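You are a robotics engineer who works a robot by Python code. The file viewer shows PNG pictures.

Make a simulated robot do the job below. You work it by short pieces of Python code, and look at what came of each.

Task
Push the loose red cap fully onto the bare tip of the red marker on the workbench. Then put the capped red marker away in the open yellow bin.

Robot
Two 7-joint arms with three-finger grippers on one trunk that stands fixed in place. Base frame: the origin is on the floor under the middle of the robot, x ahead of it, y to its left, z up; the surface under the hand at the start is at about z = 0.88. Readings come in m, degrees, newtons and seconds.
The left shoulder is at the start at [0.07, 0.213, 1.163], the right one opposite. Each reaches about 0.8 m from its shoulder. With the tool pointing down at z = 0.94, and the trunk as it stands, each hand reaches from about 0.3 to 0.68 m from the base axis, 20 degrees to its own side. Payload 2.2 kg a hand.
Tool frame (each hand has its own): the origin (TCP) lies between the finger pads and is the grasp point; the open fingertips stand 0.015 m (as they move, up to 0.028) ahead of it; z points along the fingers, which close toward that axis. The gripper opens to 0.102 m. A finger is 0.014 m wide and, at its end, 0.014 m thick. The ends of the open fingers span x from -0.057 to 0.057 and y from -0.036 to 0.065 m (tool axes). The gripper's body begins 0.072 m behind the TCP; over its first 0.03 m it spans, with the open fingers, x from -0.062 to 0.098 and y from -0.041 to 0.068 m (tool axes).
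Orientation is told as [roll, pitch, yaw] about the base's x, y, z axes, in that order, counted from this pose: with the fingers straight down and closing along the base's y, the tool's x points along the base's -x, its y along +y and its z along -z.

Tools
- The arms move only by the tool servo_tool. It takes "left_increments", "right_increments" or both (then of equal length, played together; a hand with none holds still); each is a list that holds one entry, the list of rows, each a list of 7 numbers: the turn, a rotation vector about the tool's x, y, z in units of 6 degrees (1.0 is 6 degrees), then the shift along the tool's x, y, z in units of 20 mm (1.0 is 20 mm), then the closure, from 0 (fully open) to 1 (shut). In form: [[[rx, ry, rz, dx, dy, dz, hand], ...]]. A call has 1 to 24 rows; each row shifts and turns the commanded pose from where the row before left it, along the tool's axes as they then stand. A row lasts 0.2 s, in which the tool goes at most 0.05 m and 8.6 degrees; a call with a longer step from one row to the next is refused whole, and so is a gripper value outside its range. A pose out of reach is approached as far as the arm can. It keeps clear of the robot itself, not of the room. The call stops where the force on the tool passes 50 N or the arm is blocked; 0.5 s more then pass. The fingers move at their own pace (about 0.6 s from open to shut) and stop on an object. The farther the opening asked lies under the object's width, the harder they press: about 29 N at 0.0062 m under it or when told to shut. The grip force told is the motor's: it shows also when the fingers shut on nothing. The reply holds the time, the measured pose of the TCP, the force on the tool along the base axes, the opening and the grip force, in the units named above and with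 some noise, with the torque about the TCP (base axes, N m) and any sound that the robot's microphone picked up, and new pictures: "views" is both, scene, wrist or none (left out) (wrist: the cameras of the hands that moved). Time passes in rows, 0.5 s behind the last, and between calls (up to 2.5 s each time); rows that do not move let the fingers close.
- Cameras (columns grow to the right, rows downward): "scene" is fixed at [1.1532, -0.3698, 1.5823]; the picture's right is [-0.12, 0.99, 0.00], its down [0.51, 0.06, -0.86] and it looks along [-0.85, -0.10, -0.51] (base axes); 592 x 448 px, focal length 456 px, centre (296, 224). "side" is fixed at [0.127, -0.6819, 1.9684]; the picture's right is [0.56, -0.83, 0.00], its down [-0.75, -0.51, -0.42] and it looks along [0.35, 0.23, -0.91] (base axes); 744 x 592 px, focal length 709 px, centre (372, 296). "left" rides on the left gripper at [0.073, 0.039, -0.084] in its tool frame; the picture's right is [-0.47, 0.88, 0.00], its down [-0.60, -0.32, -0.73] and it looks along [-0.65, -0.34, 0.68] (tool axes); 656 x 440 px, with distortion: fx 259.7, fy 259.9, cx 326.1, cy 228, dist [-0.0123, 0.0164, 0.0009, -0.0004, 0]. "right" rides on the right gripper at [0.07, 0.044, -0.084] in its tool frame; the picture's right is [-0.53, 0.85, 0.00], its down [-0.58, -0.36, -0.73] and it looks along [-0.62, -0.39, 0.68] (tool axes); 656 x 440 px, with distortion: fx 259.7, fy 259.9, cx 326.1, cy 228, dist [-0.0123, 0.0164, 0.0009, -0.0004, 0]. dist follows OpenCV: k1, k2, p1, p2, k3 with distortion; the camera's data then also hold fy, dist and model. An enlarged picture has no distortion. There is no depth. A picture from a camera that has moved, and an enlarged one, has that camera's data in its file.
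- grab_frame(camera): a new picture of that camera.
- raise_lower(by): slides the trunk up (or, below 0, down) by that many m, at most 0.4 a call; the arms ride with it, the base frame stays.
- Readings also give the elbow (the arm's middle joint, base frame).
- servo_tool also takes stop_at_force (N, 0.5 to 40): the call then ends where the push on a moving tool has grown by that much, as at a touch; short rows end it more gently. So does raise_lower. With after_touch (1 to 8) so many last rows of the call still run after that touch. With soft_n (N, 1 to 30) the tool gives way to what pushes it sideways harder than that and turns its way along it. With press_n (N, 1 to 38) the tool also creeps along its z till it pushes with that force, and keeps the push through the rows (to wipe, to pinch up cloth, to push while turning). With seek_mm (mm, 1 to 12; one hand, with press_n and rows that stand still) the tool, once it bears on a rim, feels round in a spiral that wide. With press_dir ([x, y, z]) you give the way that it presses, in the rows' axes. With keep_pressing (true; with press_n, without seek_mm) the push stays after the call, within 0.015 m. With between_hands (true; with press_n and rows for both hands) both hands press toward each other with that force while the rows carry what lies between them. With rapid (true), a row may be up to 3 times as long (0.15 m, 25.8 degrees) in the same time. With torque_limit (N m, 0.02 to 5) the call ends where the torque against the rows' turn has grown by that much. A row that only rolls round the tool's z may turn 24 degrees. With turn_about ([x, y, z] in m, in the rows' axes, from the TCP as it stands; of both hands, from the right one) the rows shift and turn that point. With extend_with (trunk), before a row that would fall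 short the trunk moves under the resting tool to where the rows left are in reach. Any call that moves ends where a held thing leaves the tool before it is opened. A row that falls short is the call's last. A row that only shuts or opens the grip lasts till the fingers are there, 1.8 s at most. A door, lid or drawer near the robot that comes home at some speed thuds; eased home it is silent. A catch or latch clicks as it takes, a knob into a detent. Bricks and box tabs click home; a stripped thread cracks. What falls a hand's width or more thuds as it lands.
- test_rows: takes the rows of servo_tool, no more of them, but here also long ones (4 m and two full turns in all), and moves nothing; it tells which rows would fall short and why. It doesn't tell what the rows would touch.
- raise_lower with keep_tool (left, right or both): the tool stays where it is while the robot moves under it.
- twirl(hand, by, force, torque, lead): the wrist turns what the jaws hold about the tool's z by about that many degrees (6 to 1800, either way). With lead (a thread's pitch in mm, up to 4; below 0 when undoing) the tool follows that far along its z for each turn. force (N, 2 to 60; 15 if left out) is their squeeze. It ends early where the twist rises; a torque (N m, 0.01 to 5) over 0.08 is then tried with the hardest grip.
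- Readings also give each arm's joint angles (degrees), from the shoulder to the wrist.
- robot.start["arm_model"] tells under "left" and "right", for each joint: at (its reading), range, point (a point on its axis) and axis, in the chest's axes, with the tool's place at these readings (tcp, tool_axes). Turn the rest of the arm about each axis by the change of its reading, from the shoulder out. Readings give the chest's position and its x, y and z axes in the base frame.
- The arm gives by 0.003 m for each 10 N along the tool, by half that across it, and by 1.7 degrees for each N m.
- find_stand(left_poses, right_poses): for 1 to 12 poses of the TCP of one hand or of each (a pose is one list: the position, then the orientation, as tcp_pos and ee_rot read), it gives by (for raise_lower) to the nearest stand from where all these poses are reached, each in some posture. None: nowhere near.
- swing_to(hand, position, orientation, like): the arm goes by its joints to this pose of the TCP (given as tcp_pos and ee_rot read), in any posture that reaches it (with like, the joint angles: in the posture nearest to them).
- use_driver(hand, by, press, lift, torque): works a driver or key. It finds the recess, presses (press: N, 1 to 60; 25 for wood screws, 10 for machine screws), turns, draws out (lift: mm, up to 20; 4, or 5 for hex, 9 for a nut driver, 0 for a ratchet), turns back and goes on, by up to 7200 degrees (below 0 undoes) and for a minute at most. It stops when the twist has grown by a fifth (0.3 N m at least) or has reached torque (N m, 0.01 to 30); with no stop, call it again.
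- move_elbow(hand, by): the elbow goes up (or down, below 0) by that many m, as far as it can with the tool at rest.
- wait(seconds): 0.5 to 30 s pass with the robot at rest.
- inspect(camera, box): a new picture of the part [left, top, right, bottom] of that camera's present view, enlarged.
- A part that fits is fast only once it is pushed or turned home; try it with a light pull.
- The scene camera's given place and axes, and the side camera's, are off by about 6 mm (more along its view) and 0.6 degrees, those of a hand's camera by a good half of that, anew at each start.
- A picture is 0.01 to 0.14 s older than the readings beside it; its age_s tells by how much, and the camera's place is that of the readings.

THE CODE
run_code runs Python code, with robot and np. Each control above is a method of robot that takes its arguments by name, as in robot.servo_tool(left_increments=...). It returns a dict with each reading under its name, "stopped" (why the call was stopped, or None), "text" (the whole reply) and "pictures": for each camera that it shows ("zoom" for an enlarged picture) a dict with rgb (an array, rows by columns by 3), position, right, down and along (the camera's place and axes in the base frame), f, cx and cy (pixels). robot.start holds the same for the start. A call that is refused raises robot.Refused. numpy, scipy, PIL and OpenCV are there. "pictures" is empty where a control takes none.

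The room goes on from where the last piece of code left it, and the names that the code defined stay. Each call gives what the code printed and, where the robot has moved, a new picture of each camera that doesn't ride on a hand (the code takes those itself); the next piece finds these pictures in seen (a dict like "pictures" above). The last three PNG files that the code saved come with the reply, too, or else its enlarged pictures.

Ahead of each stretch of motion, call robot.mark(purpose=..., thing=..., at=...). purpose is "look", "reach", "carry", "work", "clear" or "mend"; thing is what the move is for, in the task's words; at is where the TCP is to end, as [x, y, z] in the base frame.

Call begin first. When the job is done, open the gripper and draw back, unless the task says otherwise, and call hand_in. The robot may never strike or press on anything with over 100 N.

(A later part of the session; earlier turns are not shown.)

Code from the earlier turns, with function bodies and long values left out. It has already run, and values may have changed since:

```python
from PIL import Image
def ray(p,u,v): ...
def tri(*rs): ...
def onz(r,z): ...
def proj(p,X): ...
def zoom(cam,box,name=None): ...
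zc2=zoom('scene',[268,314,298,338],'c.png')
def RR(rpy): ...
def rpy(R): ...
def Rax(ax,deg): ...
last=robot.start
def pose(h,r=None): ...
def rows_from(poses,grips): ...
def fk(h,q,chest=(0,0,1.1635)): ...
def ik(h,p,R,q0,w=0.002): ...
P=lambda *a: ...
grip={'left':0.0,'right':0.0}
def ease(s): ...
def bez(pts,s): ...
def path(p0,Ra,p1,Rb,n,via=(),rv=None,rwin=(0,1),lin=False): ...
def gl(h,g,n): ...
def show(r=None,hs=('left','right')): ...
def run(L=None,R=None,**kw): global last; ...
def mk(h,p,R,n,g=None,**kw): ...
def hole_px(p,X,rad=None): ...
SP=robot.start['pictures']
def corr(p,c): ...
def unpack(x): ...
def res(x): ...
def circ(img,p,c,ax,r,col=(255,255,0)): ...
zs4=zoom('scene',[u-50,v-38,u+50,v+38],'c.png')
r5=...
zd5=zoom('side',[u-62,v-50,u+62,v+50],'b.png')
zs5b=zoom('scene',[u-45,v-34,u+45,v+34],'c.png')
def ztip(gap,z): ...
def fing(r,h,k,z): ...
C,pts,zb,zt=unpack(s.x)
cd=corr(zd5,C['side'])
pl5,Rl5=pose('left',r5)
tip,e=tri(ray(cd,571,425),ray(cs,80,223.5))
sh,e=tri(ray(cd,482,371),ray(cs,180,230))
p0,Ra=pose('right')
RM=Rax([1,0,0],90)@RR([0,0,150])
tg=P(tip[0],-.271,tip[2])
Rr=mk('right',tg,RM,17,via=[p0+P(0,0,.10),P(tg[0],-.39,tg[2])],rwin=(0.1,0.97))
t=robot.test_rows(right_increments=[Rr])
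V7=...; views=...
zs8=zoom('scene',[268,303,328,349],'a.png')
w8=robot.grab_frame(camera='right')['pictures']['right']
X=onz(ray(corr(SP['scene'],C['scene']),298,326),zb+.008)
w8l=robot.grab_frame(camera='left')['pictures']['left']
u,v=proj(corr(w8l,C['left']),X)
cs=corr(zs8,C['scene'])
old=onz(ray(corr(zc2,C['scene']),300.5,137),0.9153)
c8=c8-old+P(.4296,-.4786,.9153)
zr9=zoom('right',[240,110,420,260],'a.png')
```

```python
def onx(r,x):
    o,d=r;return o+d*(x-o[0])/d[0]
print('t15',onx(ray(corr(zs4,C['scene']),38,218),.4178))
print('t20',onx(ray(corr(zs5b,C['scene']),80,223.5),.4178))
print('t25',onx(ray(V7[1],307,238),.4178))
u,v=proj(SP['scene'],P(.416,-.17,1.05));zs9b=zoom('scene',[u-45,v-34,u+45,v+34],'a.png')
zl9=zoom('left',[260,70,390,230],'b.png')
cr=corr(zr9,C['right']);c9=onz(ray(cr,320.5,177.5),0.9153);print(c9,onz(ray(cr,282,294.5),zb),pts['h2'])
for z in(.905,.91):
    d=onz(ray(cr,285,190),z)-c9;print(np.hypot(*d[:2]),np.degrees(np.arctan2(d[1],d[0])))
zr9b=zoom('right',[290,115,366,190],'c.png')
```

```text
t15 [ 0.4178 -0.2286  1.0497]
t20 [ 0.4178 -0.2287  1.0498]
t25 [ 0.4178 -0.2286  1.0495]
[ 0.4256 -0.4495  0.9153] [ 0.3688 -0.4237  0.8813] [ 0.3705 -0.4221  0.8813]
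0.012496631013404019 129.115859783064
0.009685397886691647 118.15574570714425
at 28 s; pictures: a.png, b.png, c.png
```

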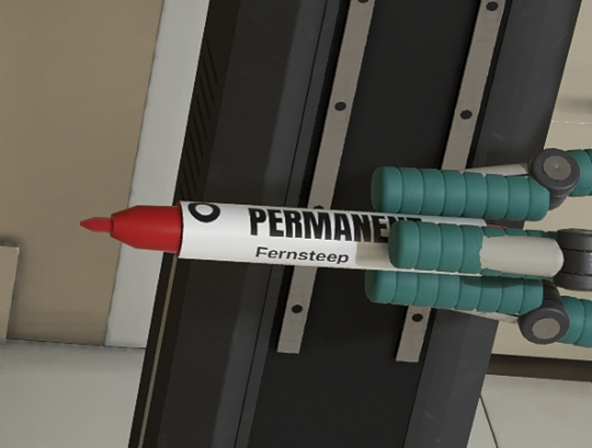

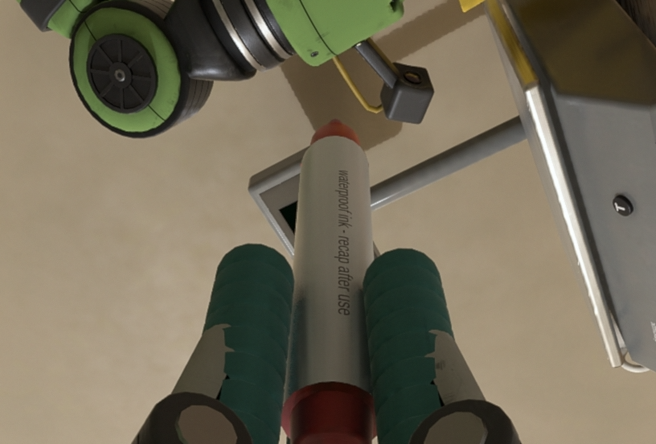

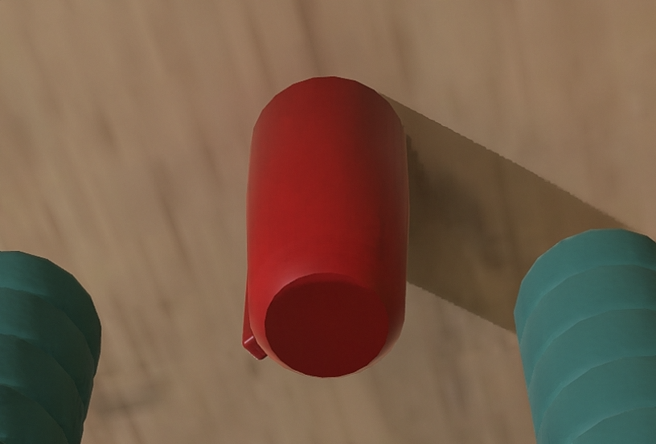

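```python
robot.mark(purpose='mend',thing='red cap',at=[.4257,-.4493,0.9118])
run(R=mk('right',[.4255,-.4494,0.9122],RR([0,0,198]),5,g=0.68,via=[P(.4255,-.4494,.94)]))
p0,Ra=pose('right');e=P(.4257,-.4493,.9118)-p0;print(e)
if last['stopped'] is None and np.linalg.norm(last['right_contact_force'])<3 and np.linalg.norm(e)<0.004:
    d=Ra.T@e/0.02*(np.linalg.norm(e)>0.0008)
    run(R=[[0,0,0,*map(float,d*f),g] for f,g in((.7,.73),(.3,.78),(0,.82),(0,.86))])
r10=last
zr10=zoom('right',[250,150,410,300],'a.png')
u,v=proj(SP['scene'],P(.423,-.453,.905))
zs10=zoom('scene',[u-35,v-27,u+35,v+27],'c.png')
```

```text
t 29.5 stopped None chest [-0.0001, 0.0006, 1.1601]
left [0.4161, -0.1155, 1.0508] [-90.2, 0.0, 0.1] F [0.7, -0.3, 0.3] T [0.01, -0.01, 0.01] gap 0.0139 26.3 q [53.2, 31.0, -66.8, 109.8, 122.9, -23.6, 30.4] el [0.2968, 0.3474, 1.0066]
right [0.4253, -0.45, 0.913] [0.4, 0.1, -162.0] F [0.2, -0.1, -0.1] T [-0.04, 0.02, 0.02] gap 0.0321 0.1 q [-48.9, 106.5, 32.6, 97.3, -81.4, 71.5, -1.1] el [0.1602, -0.4973, 1.2084]
right joints allow a turn about the tool's z of : [170.0, -170.0]
[ 0.0004  0.0007 -0.0012]
t 30.8 stopped None chest [-0.0, 0.0006, 1.1601]
left [0.416, -0.1157, 1.0508] [-90.2, 0.1, 0.0] F [0.8, 0.4, 0.2] T [0.02, -0.02, -0.03] gap 0.0139 26.4 q [53.2, 31.0, -66.8, 109.8, 122.9, -23.6, 30.4] el [0.2968, 0.3474, 1.0066]
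right [0.4263, -0.448, 0.9111] [0.4, 0.1, -162.0] F [-0.4, -0.3, 0.2] T [-0.01, -0.01, 0.03] gap 0.0135 5.2 q [-49.2, 106.8, 32.6, 97.3, -81.4, 71.1, -1.0] el [0.1633, -0.499, 1.2103]
left_mean force : [-0.02, -0.12, -0.19]
right_mean force : [0.13, 0.33, -0.09]
right joints allow a turn about the tool's z of : [170.0, -170.0]
at 31 s; pictures: scene, side, a.png, c.png
```

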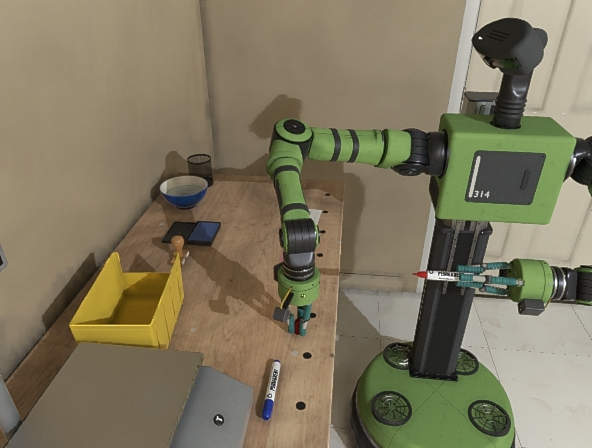

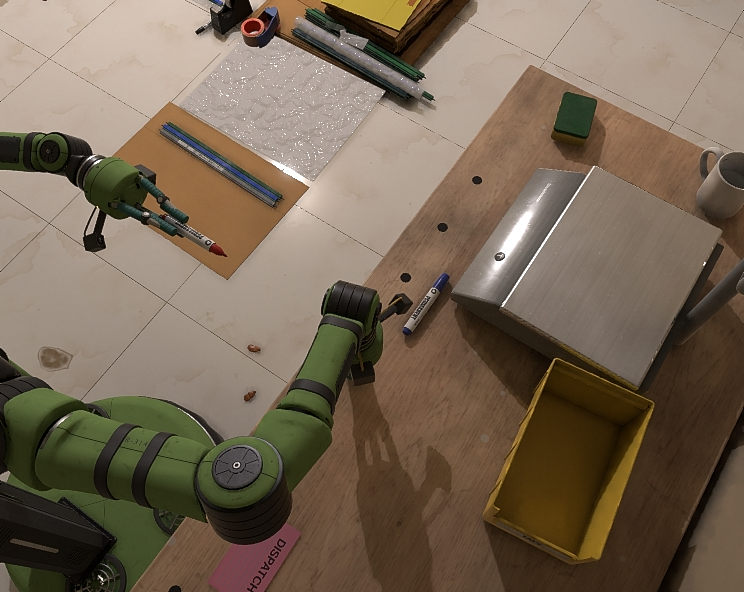

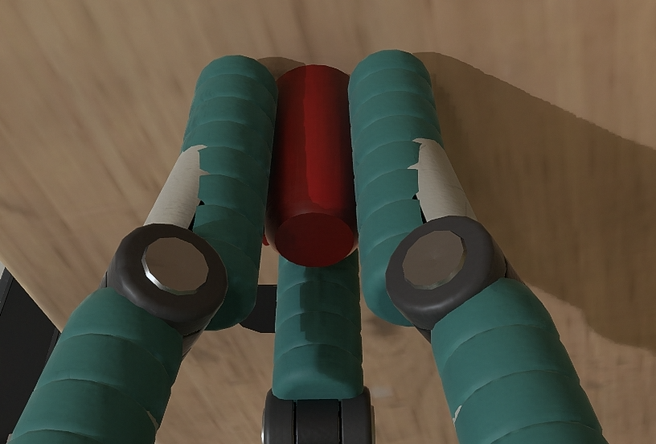

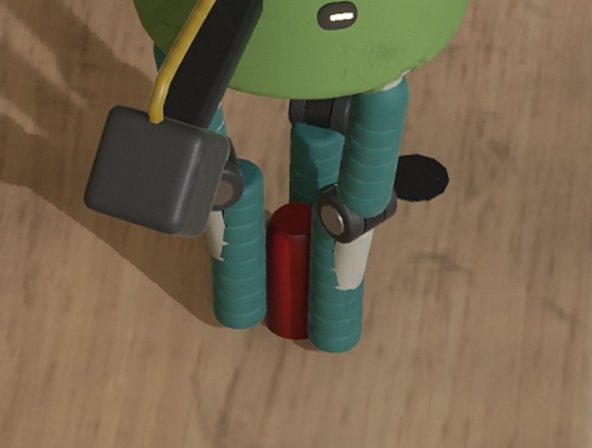

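```python
p0,Ra=pose('right')
robot.mark(purpose='mend',thing='red cap',at=list(map(float,p0+P(0,0,.01))))
run(R=mk('right',p0+P(0,0,.010),Ra,3))
za=zoom('right',[250,150,410,300],'a.png')
last=robot.wait(seconds=1.5);show(hs=('right',))
zb_=zoom('right',[250,150,410,300],'b.png')
zs11=zoom('scene',[u-35,v-27,u+35,v+27],'c.png')
```

```text
t 31.8 stopped None chest [-0.0001, 0.0006, 1.1601]
left [0.416, -0.1156, 1.0508] [-90.2, 0.1, 0.0] F [-0.3, -0.8, -0.1] T [-0.01, 0.03, 0.01] gap 0.0139 25.8 q [53.2, 31.0, -66.8, 109.8, 122.9, -23.6, 30.4] el [0.2968, 0.3474, 1.0066]
right [0.4244, -0.449, 0.9205] [0.4, 0.1, -161.9] F [0.4, -0.2, -0.3] T [-0.01, 0.0, 0.02] gap 0.0135 5.3 q [-47.4, 106.3, 32.7, 97.6, -81.3, 72.9, -1.0] el [0.1613, -0.4968, 1.2102]
right joints allow a turn about the tool's z of : [170.0, -170.0]
t 33.3 stopped None chest [-0.0001, 0.0006, 1.1601]
right [0.4244, -0.4491, 0.9205] [0.4, 0.1, -162.0] F [0.3, 0.6, 0.7] T [-0.02, -0.03, -0.02] gap 0.0135 5.0 q [-47.4, 106.3, 32.7, 97.6, -81.3, 72.9, -1.0] el [0.1613, -0.4968, 1.2102]
left_mean force : [0.12, 0.21, 0.07]
right_mean force : [0.02, -0.03, -0.17]
at 33 s; pictures: scene, side, a.png, b.png, c.png
```

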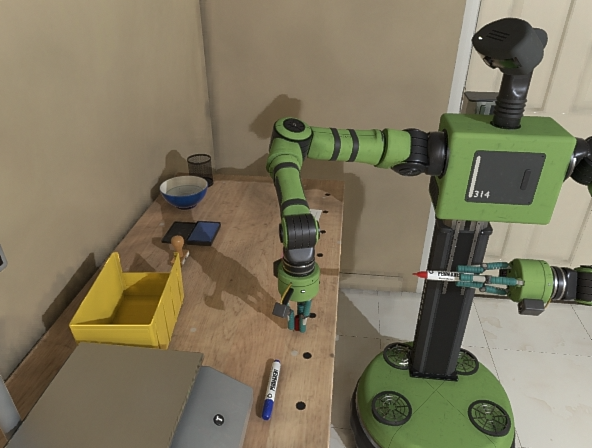

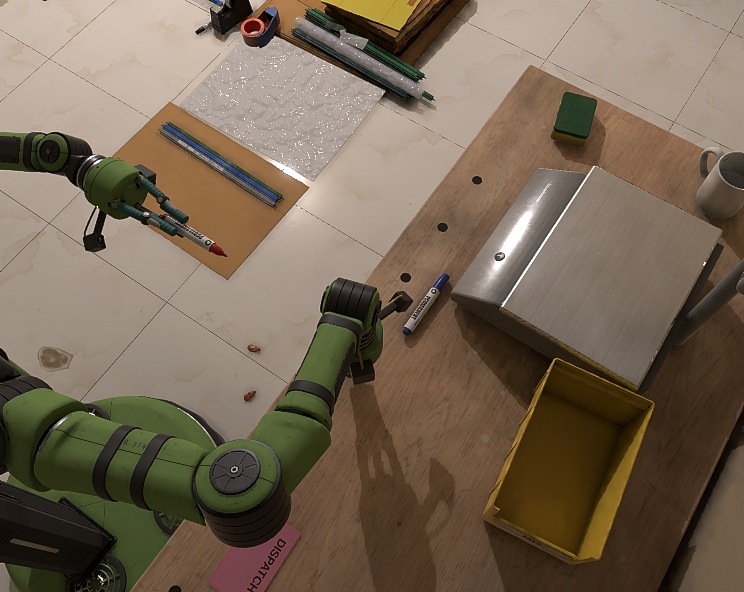

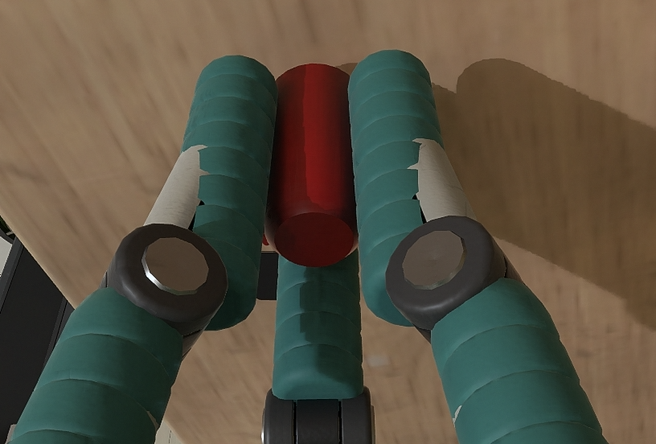

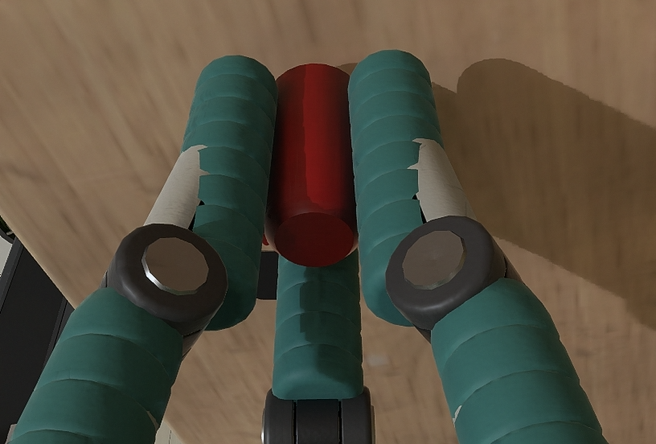

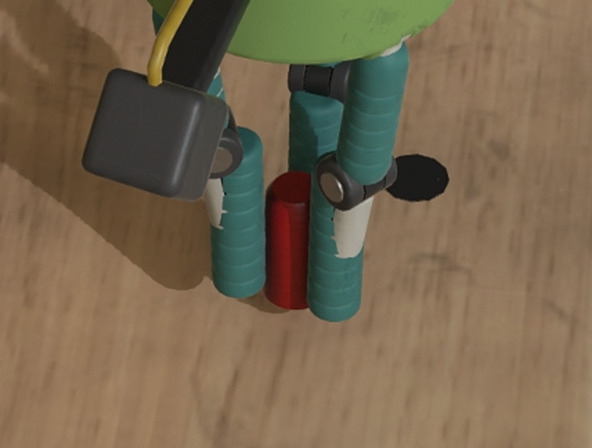

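```python
def redstat(z):
    im=z['rgb'].astype(float)[40:290,250:380];m=(im[...,0]>1.7*im[...,1])&(im[...,0]>40)
    ys,xs=np.nonzero(m);return np.array([xs.mean(),np.percentile(ys,1),np.percentile(ys,99)])
ref=redstat(zb_)
p0,Ra=pose('right')
RM=Rax([1,0,0],90)@RR([0,0,198])
tg=P(.4170,-.272,1.0505)
mid=P(.421,-.432,1.005);Rmid=Rax([1,0,0],45)@RR([0,0,198])
print(robot.test_rows(right_increments=[rows_from([(p0,Ra),(mid,Rmid),(tg,RM)],[.86,.86])])['text'])
robot.mark(purpose='carry',thing='red cap',at=list(map(float,tg)))
run(R=mk('right',mid,Rmid,9,via=[p0+P(0,0,.05)]))
zc=zoom('right',[250,150,410,300],'a.png');print(ref,redstat(zc))
if last['stopped'] is None and np.abs(redstat(zc)-ref).max()<6:
    run(R=mk('right',tg,RM,11,via=[P(tg[0],-.36,tg[2])]))
    r12=last
    V12=views(P(.416,-.235,1.05))
```

```text
every row is in reach
t 35.7 stopped None chest [-0.0001, 0.0006, 1.1602]
left [0.416, -0.1156, 1.0507] [-90.2, 0.1, 0.0] F [0.7, -0.3, -0.3] T [0.01, 0.0, 0.0] gap 0.0139 25.7 q [53.1, 31.0, -66.8, 109.8, 122.9, -23.6, 30.4] el [0.2968, 0.3474, 1.0066]
right [0.4219, -0.4323, 1.0071] [-43.6, 12.8, -167.3] F [-0.1, -0.5, -0.2] T [0.02, 0.02, -0.02] gap 0.0135 4.6 q [-50.2, 105.6, 34.7, 68.9, -30.6, 90.0, -34.6] el [0.1598, -0.499, 1.2034]
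right joints allow a turn about the tool's z of : [250.0, -140.0]
[ 63.942  27.    221.45 ] [ 64.3853  28.     221.    ]
t 38.3 stopped None chest [-0.0004, -0.0004, 1.1617]
left [0.416, -0.1157, 1.0508] [-90.2, 0.1, 0.0] F [0.4, -0.1, -0.4] T [0.02, 0.0, -0.01] gap 0.0139 26.3 q [53.0, 30.9, -66.7, 109.7, 122.9, -23.6, 30.3] el [0.2949, 0.3459, 1.0042]
right [0.4168, -0.2731, 1.049] [-89.9, 17.8, -179.5] F [-0.8, 0.3, 0.1] T [-0.04, 0.01, 0.0] gap 0.0135 4.6 q [-58.0, 110.6, 24.1, 88.1, 18.5, 83.8, -52.4] el [0.1835, -0.4915, 1.1996]
right joints allow a turn about the tool's z of : [250.0, -120.0]
at 38 s; pictures: scene, side, a.png, b.png, c.png
```

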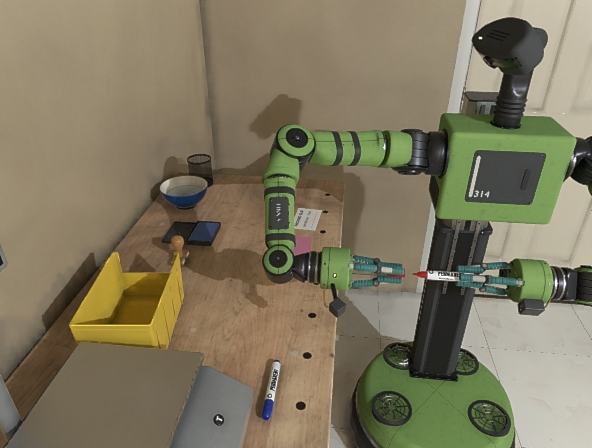

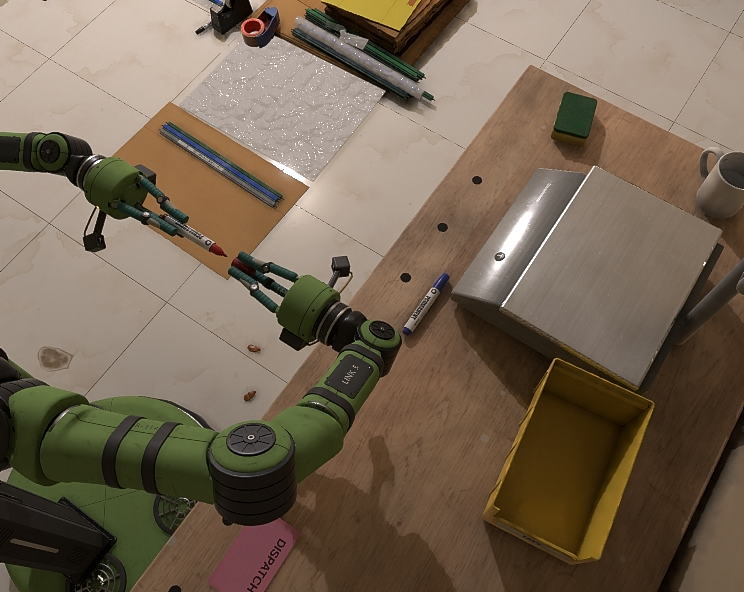

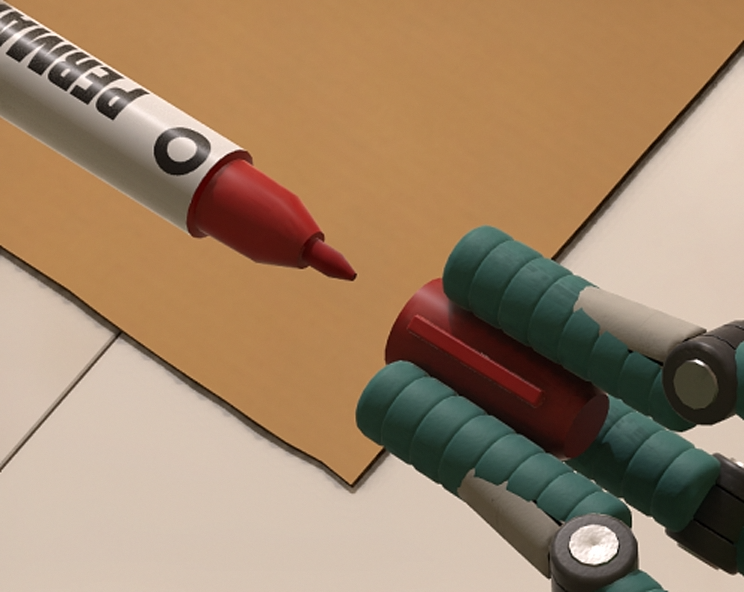

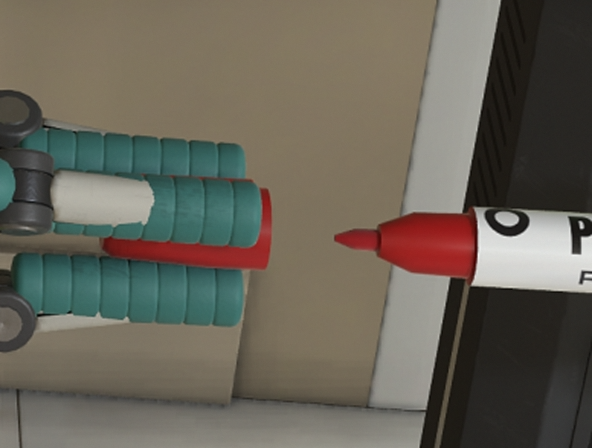

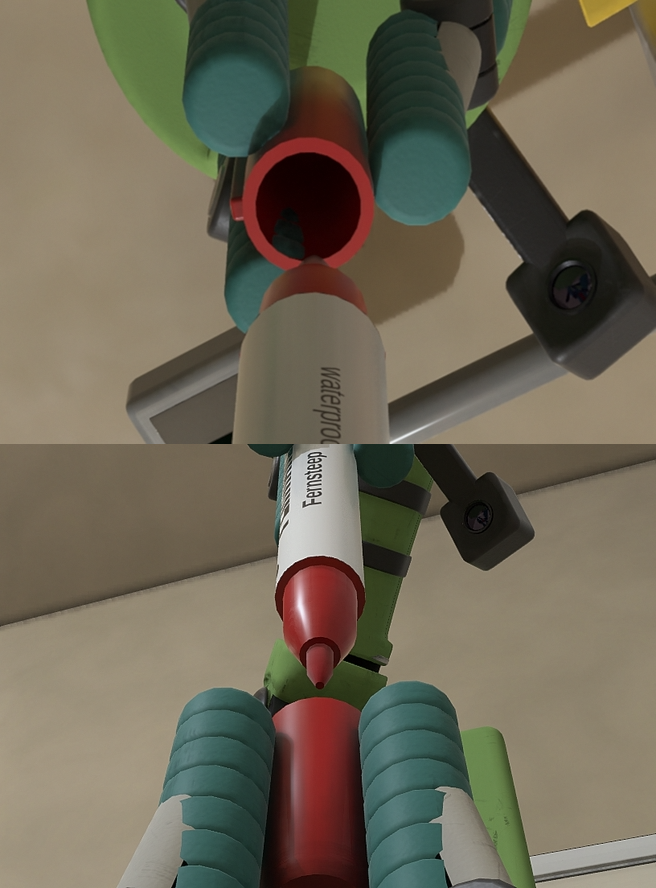

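```python
D,S,L_,R_=V12
tipuv=[(354.5,277.5),(334.5,238),(314,261),(319.5,241)]
tip,e=tri(*[ray(p,*uv) for p,uv in zip(V12[:2],tipuv)]);print(tip,e)
VV=[]
for p,uv in zip(V12,tipuv):
    q=dict(p);d=np.array(uv)-proj(p,tip);q['cx']+=d[0];q['cy']+=d[1];VV.append(q)
D,S,L_,R_=VV
sh,e=tri(ray(D,220,193.5),ray(S,474,246),ray(R_,320,149));print('sh',sh,e,(tip-sh)/np.linalg.norm(tip-sh))
m,e=tri(ray(S,269,228.5),ray(L_,309.5,204),ray(D,415,321));print('mouth',m,e,m-tip)
top,e=tri(ray(D,587,425),ray(S,102,219));print('top',top,e,(m-top)/np.linalg.norm(m-top),np.linalg.norm(m-top))
pr,Rr_=pose('right');print(Rr_[:,2],Rr_.T@(m-pr),pose('left')[1][:,2])
ims=[]
for p in VV:
    im=p['rgb'].copy()
    circ(im,p,m,[0,1,0],.0082);circ(im,p,m+P(0,-.034,0),[0,1,0],.0056);circ(im,p,sh,[0,1,0],.008,(0,255,255))
    ims.append(im)
Image.fromarray(ims[0]).save('a.png');Image.fromarray(ims[1]).save('b.png');Image.fromarray(np.vstack(ims[2:])).save('c.png')
```

```text
[ 0.4177 -0.2284  1.0496] [0.0002, 0.0002]
sh [ 0.4177 -0.1999  1.0495] [0.0004, 0.0004, 0.0004] [-0.0007 -1.      0.0029]
mouth [ 0.4165 -0.2419  1.0497] [0.0002, 0.0005, 0.0005] [-0.0013 -0.0135  0.0001]
top [ 0.4176 -0.2767  1.0501] [0.0, 0.0] [-0.0316  0.9994 -0.0122] 0.034814859890026216
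[-0.0082  1.     -0.0017] [ 0.0002 -0.0008  0.0312] [ 0.     -1.      0.0035]
at 38 s; pictures: a.png, b.png, c.png
```

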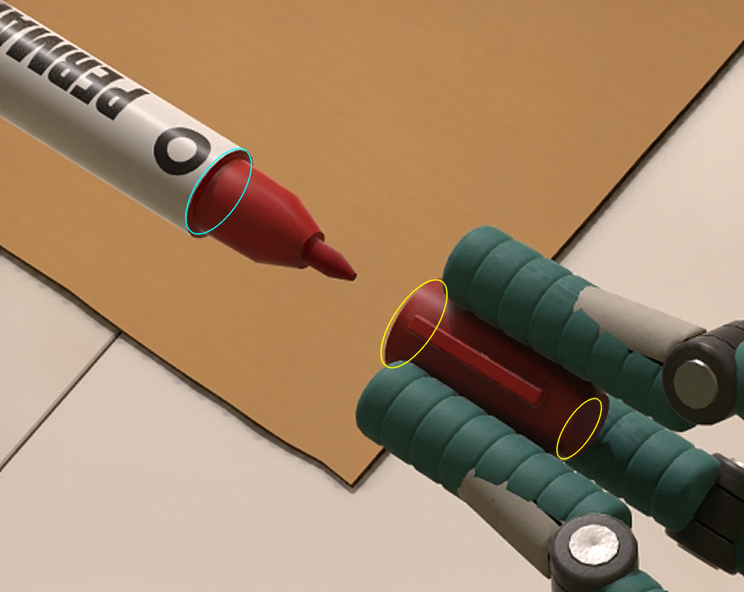

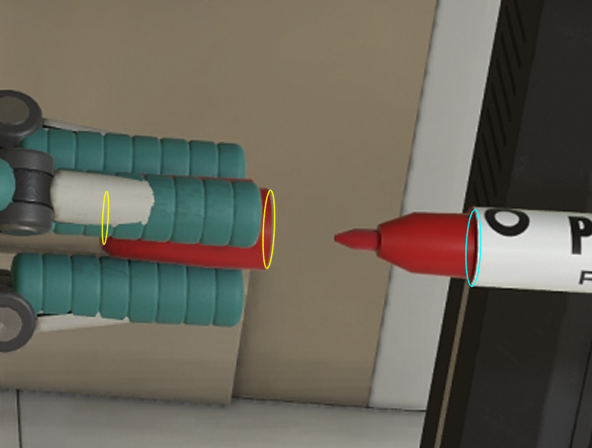

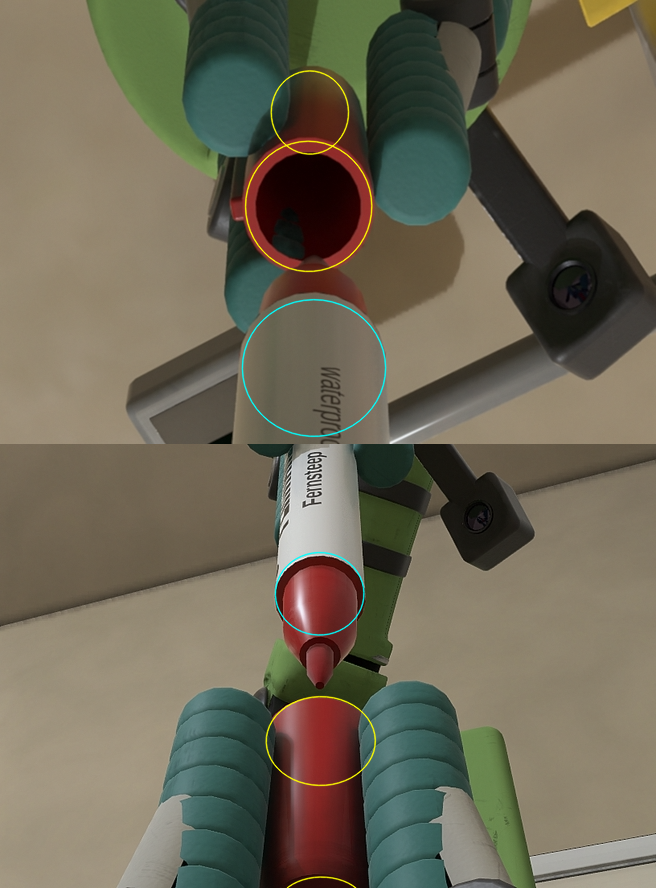

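```python
p0,Ra=pose('right')
robot.mark(purpose='work',thing='red cap',at=list(map(float,p0+P(.0006,.043,0))))
run(R=mk('right',p0+P(.0006,.0275,.0002),Rax([0,0,1],-0.9)@Ra,8),stop_at_force=3)
r13=last
V13=views(P(.416,-.215,1.05))
```

```text
t 40.3 stopped None chest [-0.0004, -0.0006, 1.1613]
left [0.4161, -0.1156, 1.0507] [-90.2, 0.1, 0.1] F [-0.3, -0.6, 0.4] T [-0.02, -0.01, -0.03] gap 0.0139 25.6 q [53.2, 31.0, -66.8, 109.8, 122.9, -23.6, 30.5] el [0.2946, 0.3445, 1.008]
right [0.4189, -0.2455, 1.0504] [-89.9, 17.7, 179.5] F [-0.2, 0.1, 0.8] T [0.0, 0.02, 0.04] gap 0.0135 5.0 q [-55.0, 112.8, 20.7, 93.9, 22.0, 78.0, -55.1] el [0.1907, -0.4846, 1.2114]
right joints allow a turn about the tool's z of : [250.0, -120.0]
at 40 s; pictures: scene, side, a.png, b.png, c.png
```

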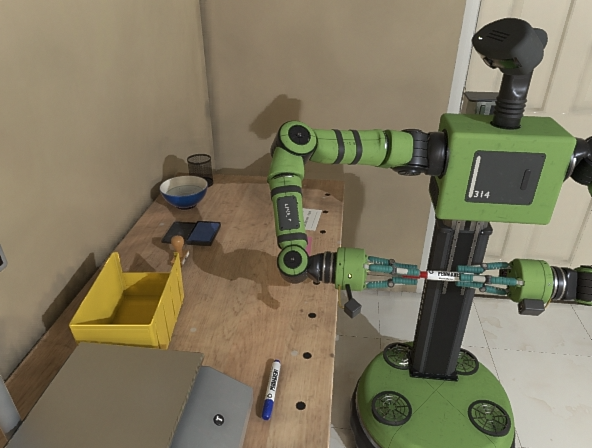

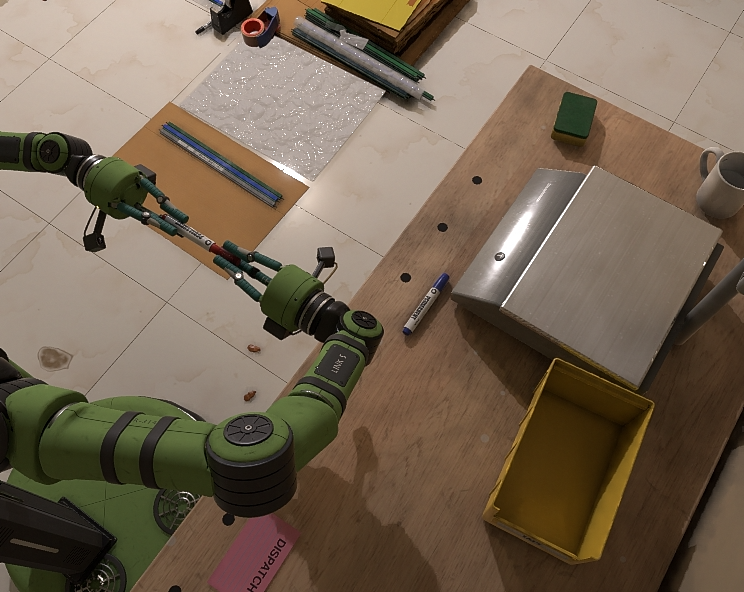

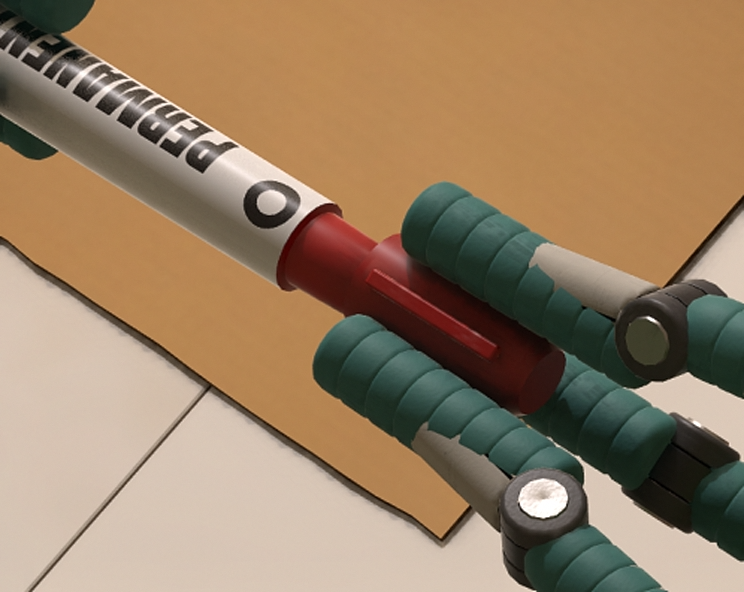

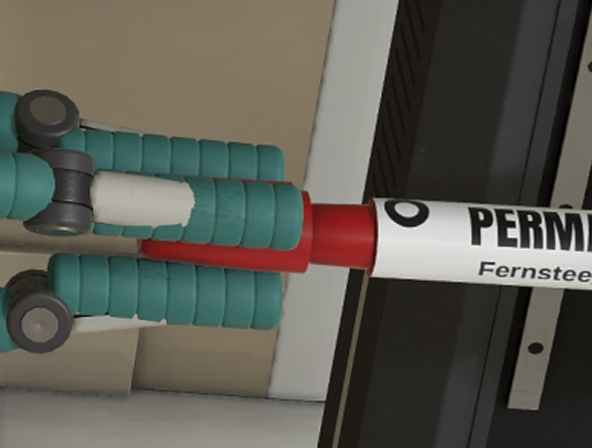

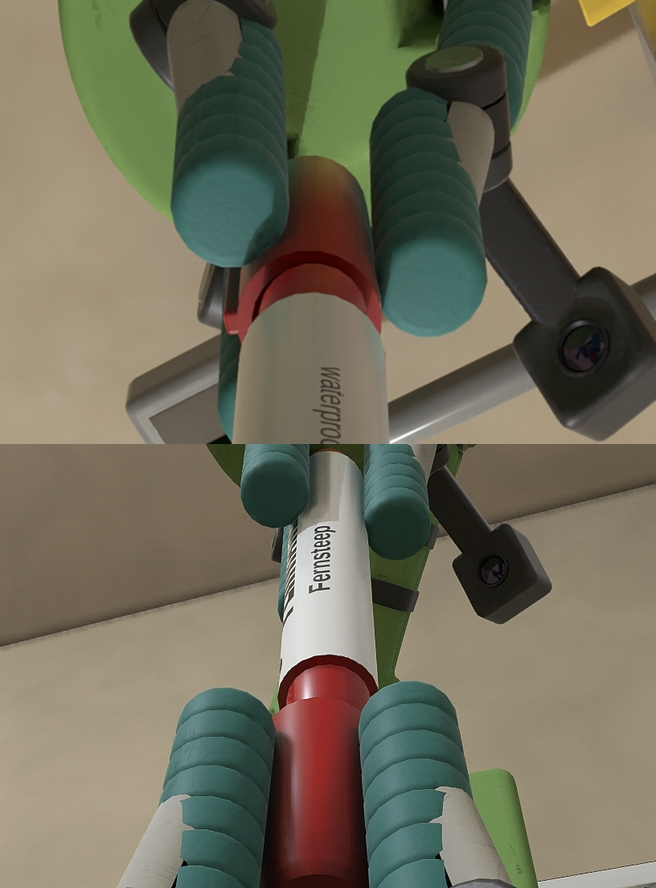

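```python
p0,Ra=pose('right')
run(R=mk('right',p0+P(-.0005,.012,-.0004),Ra,8,lin=True,via=[p0+P(-.0005,.006,-.0004)]),stop_at_force=3)
r14=last
V14=views(P(.416,-.215,1.05))
```

```text
t 42.3 stopped None chest [-0.0005, -0.0005, 1.1613]
left [0.416, -0.1155, 1.0509] [-90.3, 0.0, 0.0] F [-0.5, 0.6, -0.1] T [0.01, 0.02, -0.02] gap 0.0139 25.3 q [53.2, 31.0, -66.8, 109.8, 122.9, -23.6, 30.4] el [0.2946, 0.3445, 1.008]
right [0.4167, -0.2333, 1.0499] [-89.9, 17.7, 179.5] F [-0.6, -0.9, -0.4] T [-0.07, -0.01, 0.01] gap 0.0135 5.0 q [-55.0, 113.1, 21.1, 96.1, 22.4, 75.7, -55.7] el [0.1908, -0.4843, 1.214]
right joints allow a turn about the tool's z of : [250.0, -120.0]
at 42 s; pictures: scene, side, a.png, b.png, c.png
```

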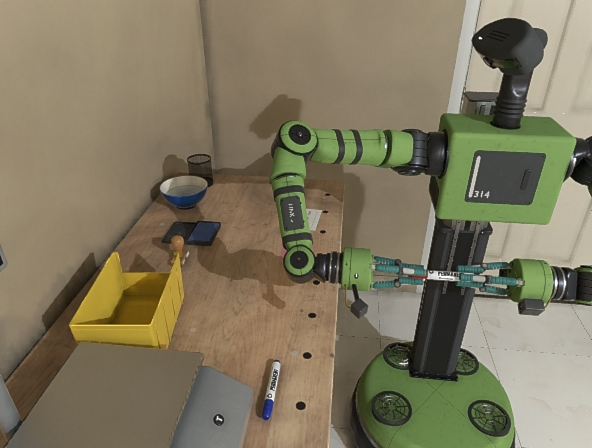

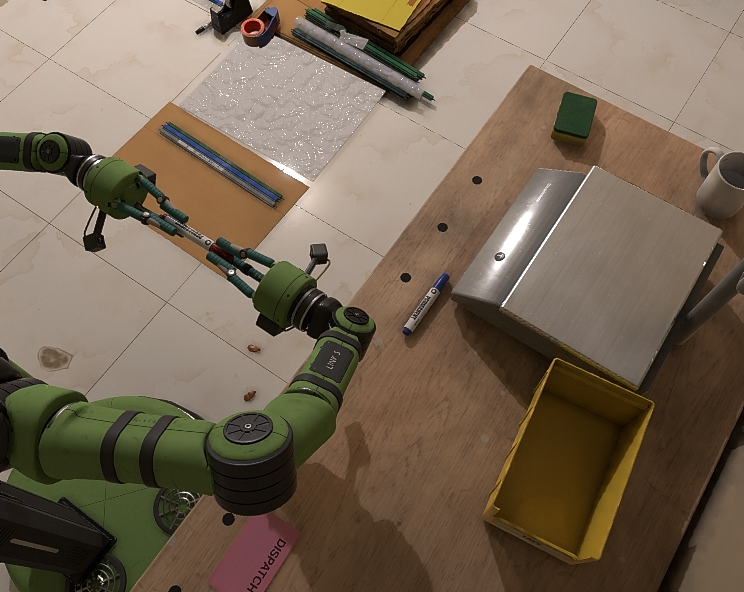

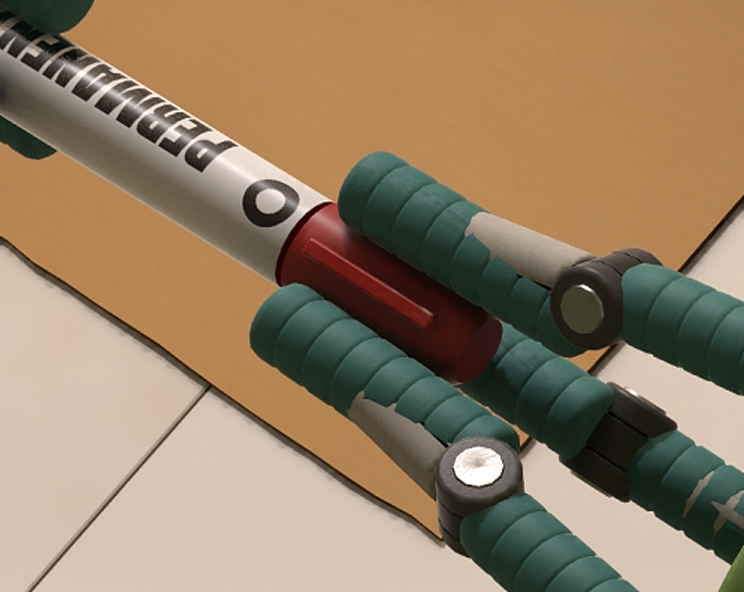

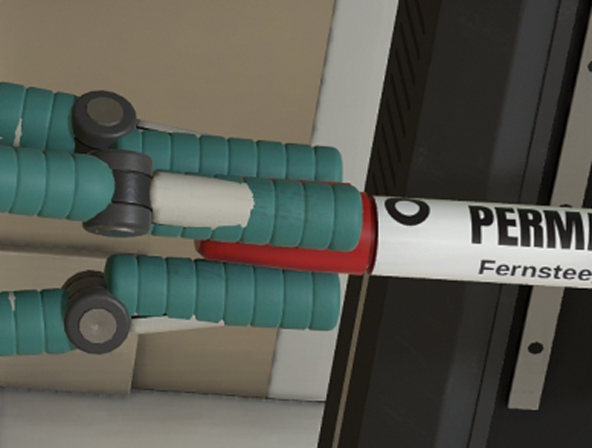

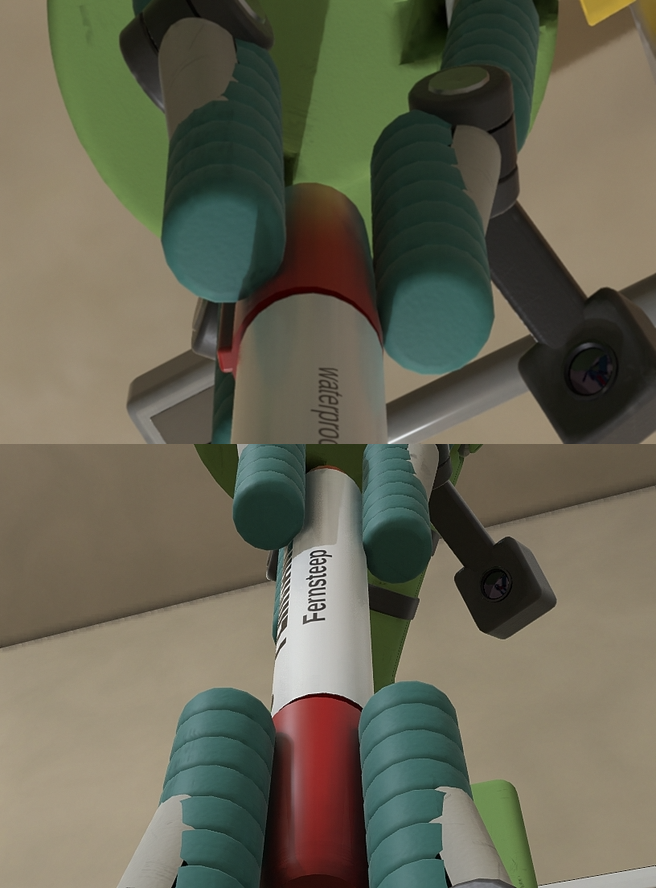

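```python
p0,Ra=pose('right')
robot.mark(purpose='work',thing='red cap',at=list(map(float,p0+P(0,.007,0))))
grip['right']=0.90
rows=[[0,0,0,0,0,0,0.90]]+mk('right',p0+P(.0005,.013,0),Ra,12,lin=True)
run(R=rows,stop_at_force=20)
r15=last
V15=views(P(.416,-.21,1.05))
```

```text
t 45.5 stopped None chest [-0.0005, -0.0006, 1.1613]
left [0.4172, -0.11, 1.0508] [-89.9, 0.2, 0.4] F [0.1, 15.8, -0.6] T [0.03, 0.01, 0.05] gap 0.0137 23.9 q [52.9, 31.9, -66.3, 110.1, 123.3, -24.0, 30.2] el [0.2895, 0.3508, 1.0064]
right [0.4184, -0.2243, 1.0495] [-89.8, 17.9, 179.2] F [0.4, -16.1, 0.2] T [-0.02, -0.01, 0.01] gap 0.013 27.1 q [-55.2, 113.4, 21.4, 97.4, 22.9, 74.0, -56.2] el [0.1908, -0.4846, 1.2113]
right joints allow a turn about the tool's z of : [250.0, -120.0]
heard : snap
at 45 s; pictures: scene, side, a.png, b.png, c.png
```

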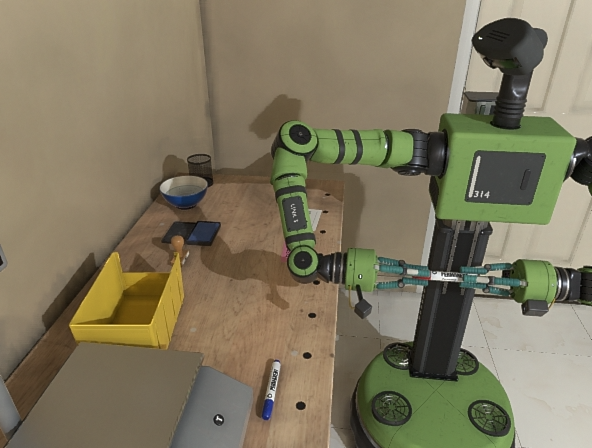

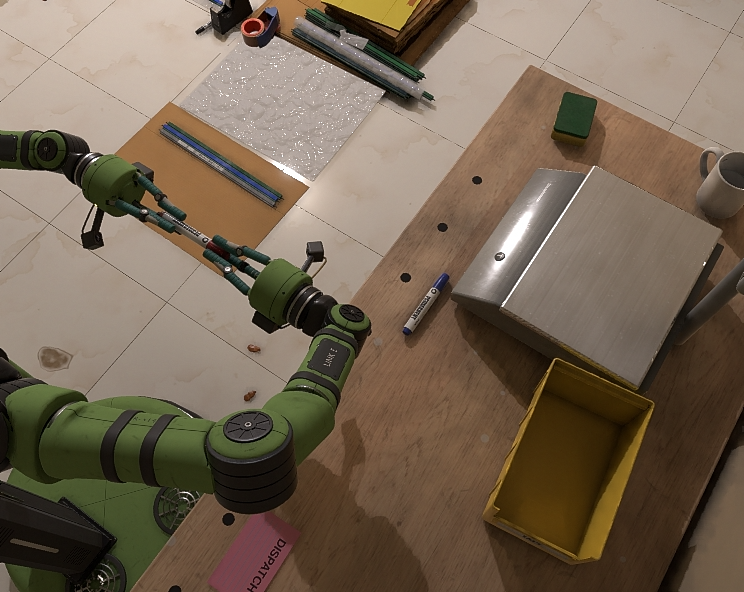

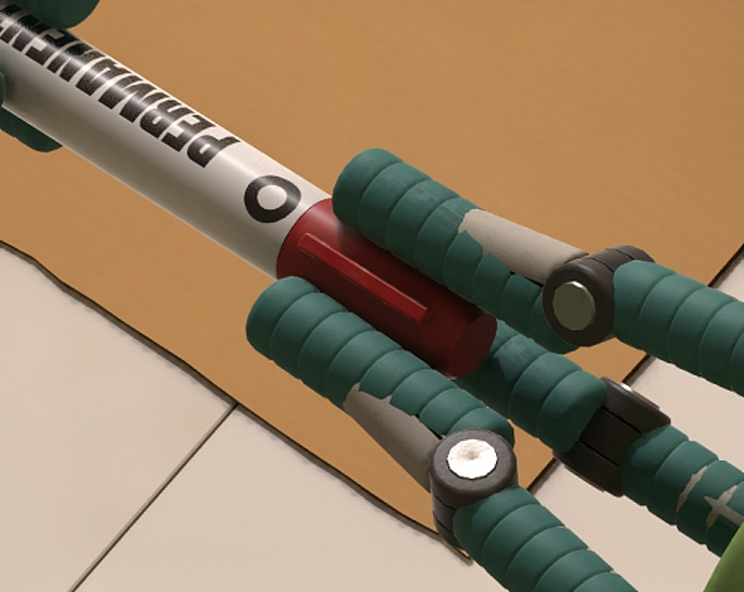

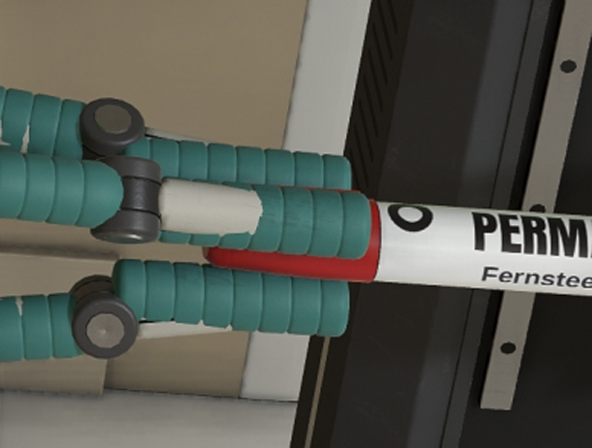

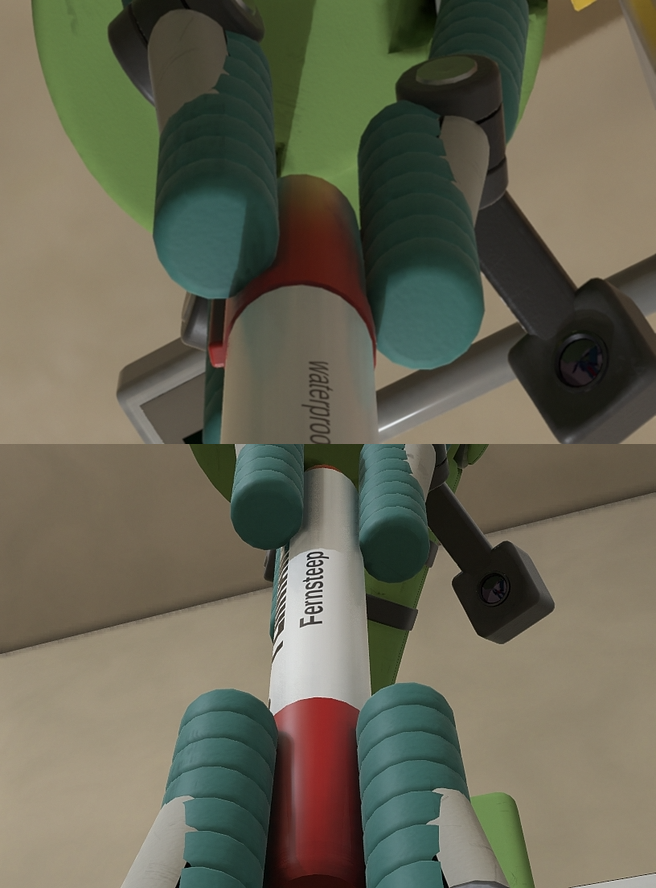

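```python
p0,Ra=pose('right')
robot.mark(purpose='work',thing='red cap',at=list(map(float,p0+P(0,-.007,0))))
rows=mk('right',p0+P(0,-.0118,0),Ra,6)+[[0,0,0,0,0,0,0.9]]*2
run(R=rows)
r16=last
V16=views(P(.416,-.21,1.05))
```

```text
t 47.3 stopped None chest [-0.0006, -0.0006, 1.1613]
left [0.4156, -0.117, 1.0505] [-90.0, 0.2, 0.2] F [2.0, 0.9, -0.6] T [0.12, 0.04, 0.04] gap 0.0129 24.1 q [53.4, 31.1, -67.0, 109.9, 122.8, -23.4, 30.8] el [0.2947, 0.3439, 1.0082]
right [0.4169, -0.2298, 1.0492] [-90.1, 17.8, 179.6] F [-1.5, -1.6, 1.4] T [0.09, -0.02, 0.09] gap 0.013 27.1 q [-55.7, 113.3, 21.4, 96.2, 22.6, 75.7, -56.1] el [0.1929, -0.4854, 1.2096]
left_mean force : [0.7, 1.15, -0.26]
right_mean force : [-1.19, -1.31, 0.88]
right joints allow a turn about the tool's z of : [250.0, -120.0]
at 47 s; pictures: scene, side, a.png, b.png, c.png
```

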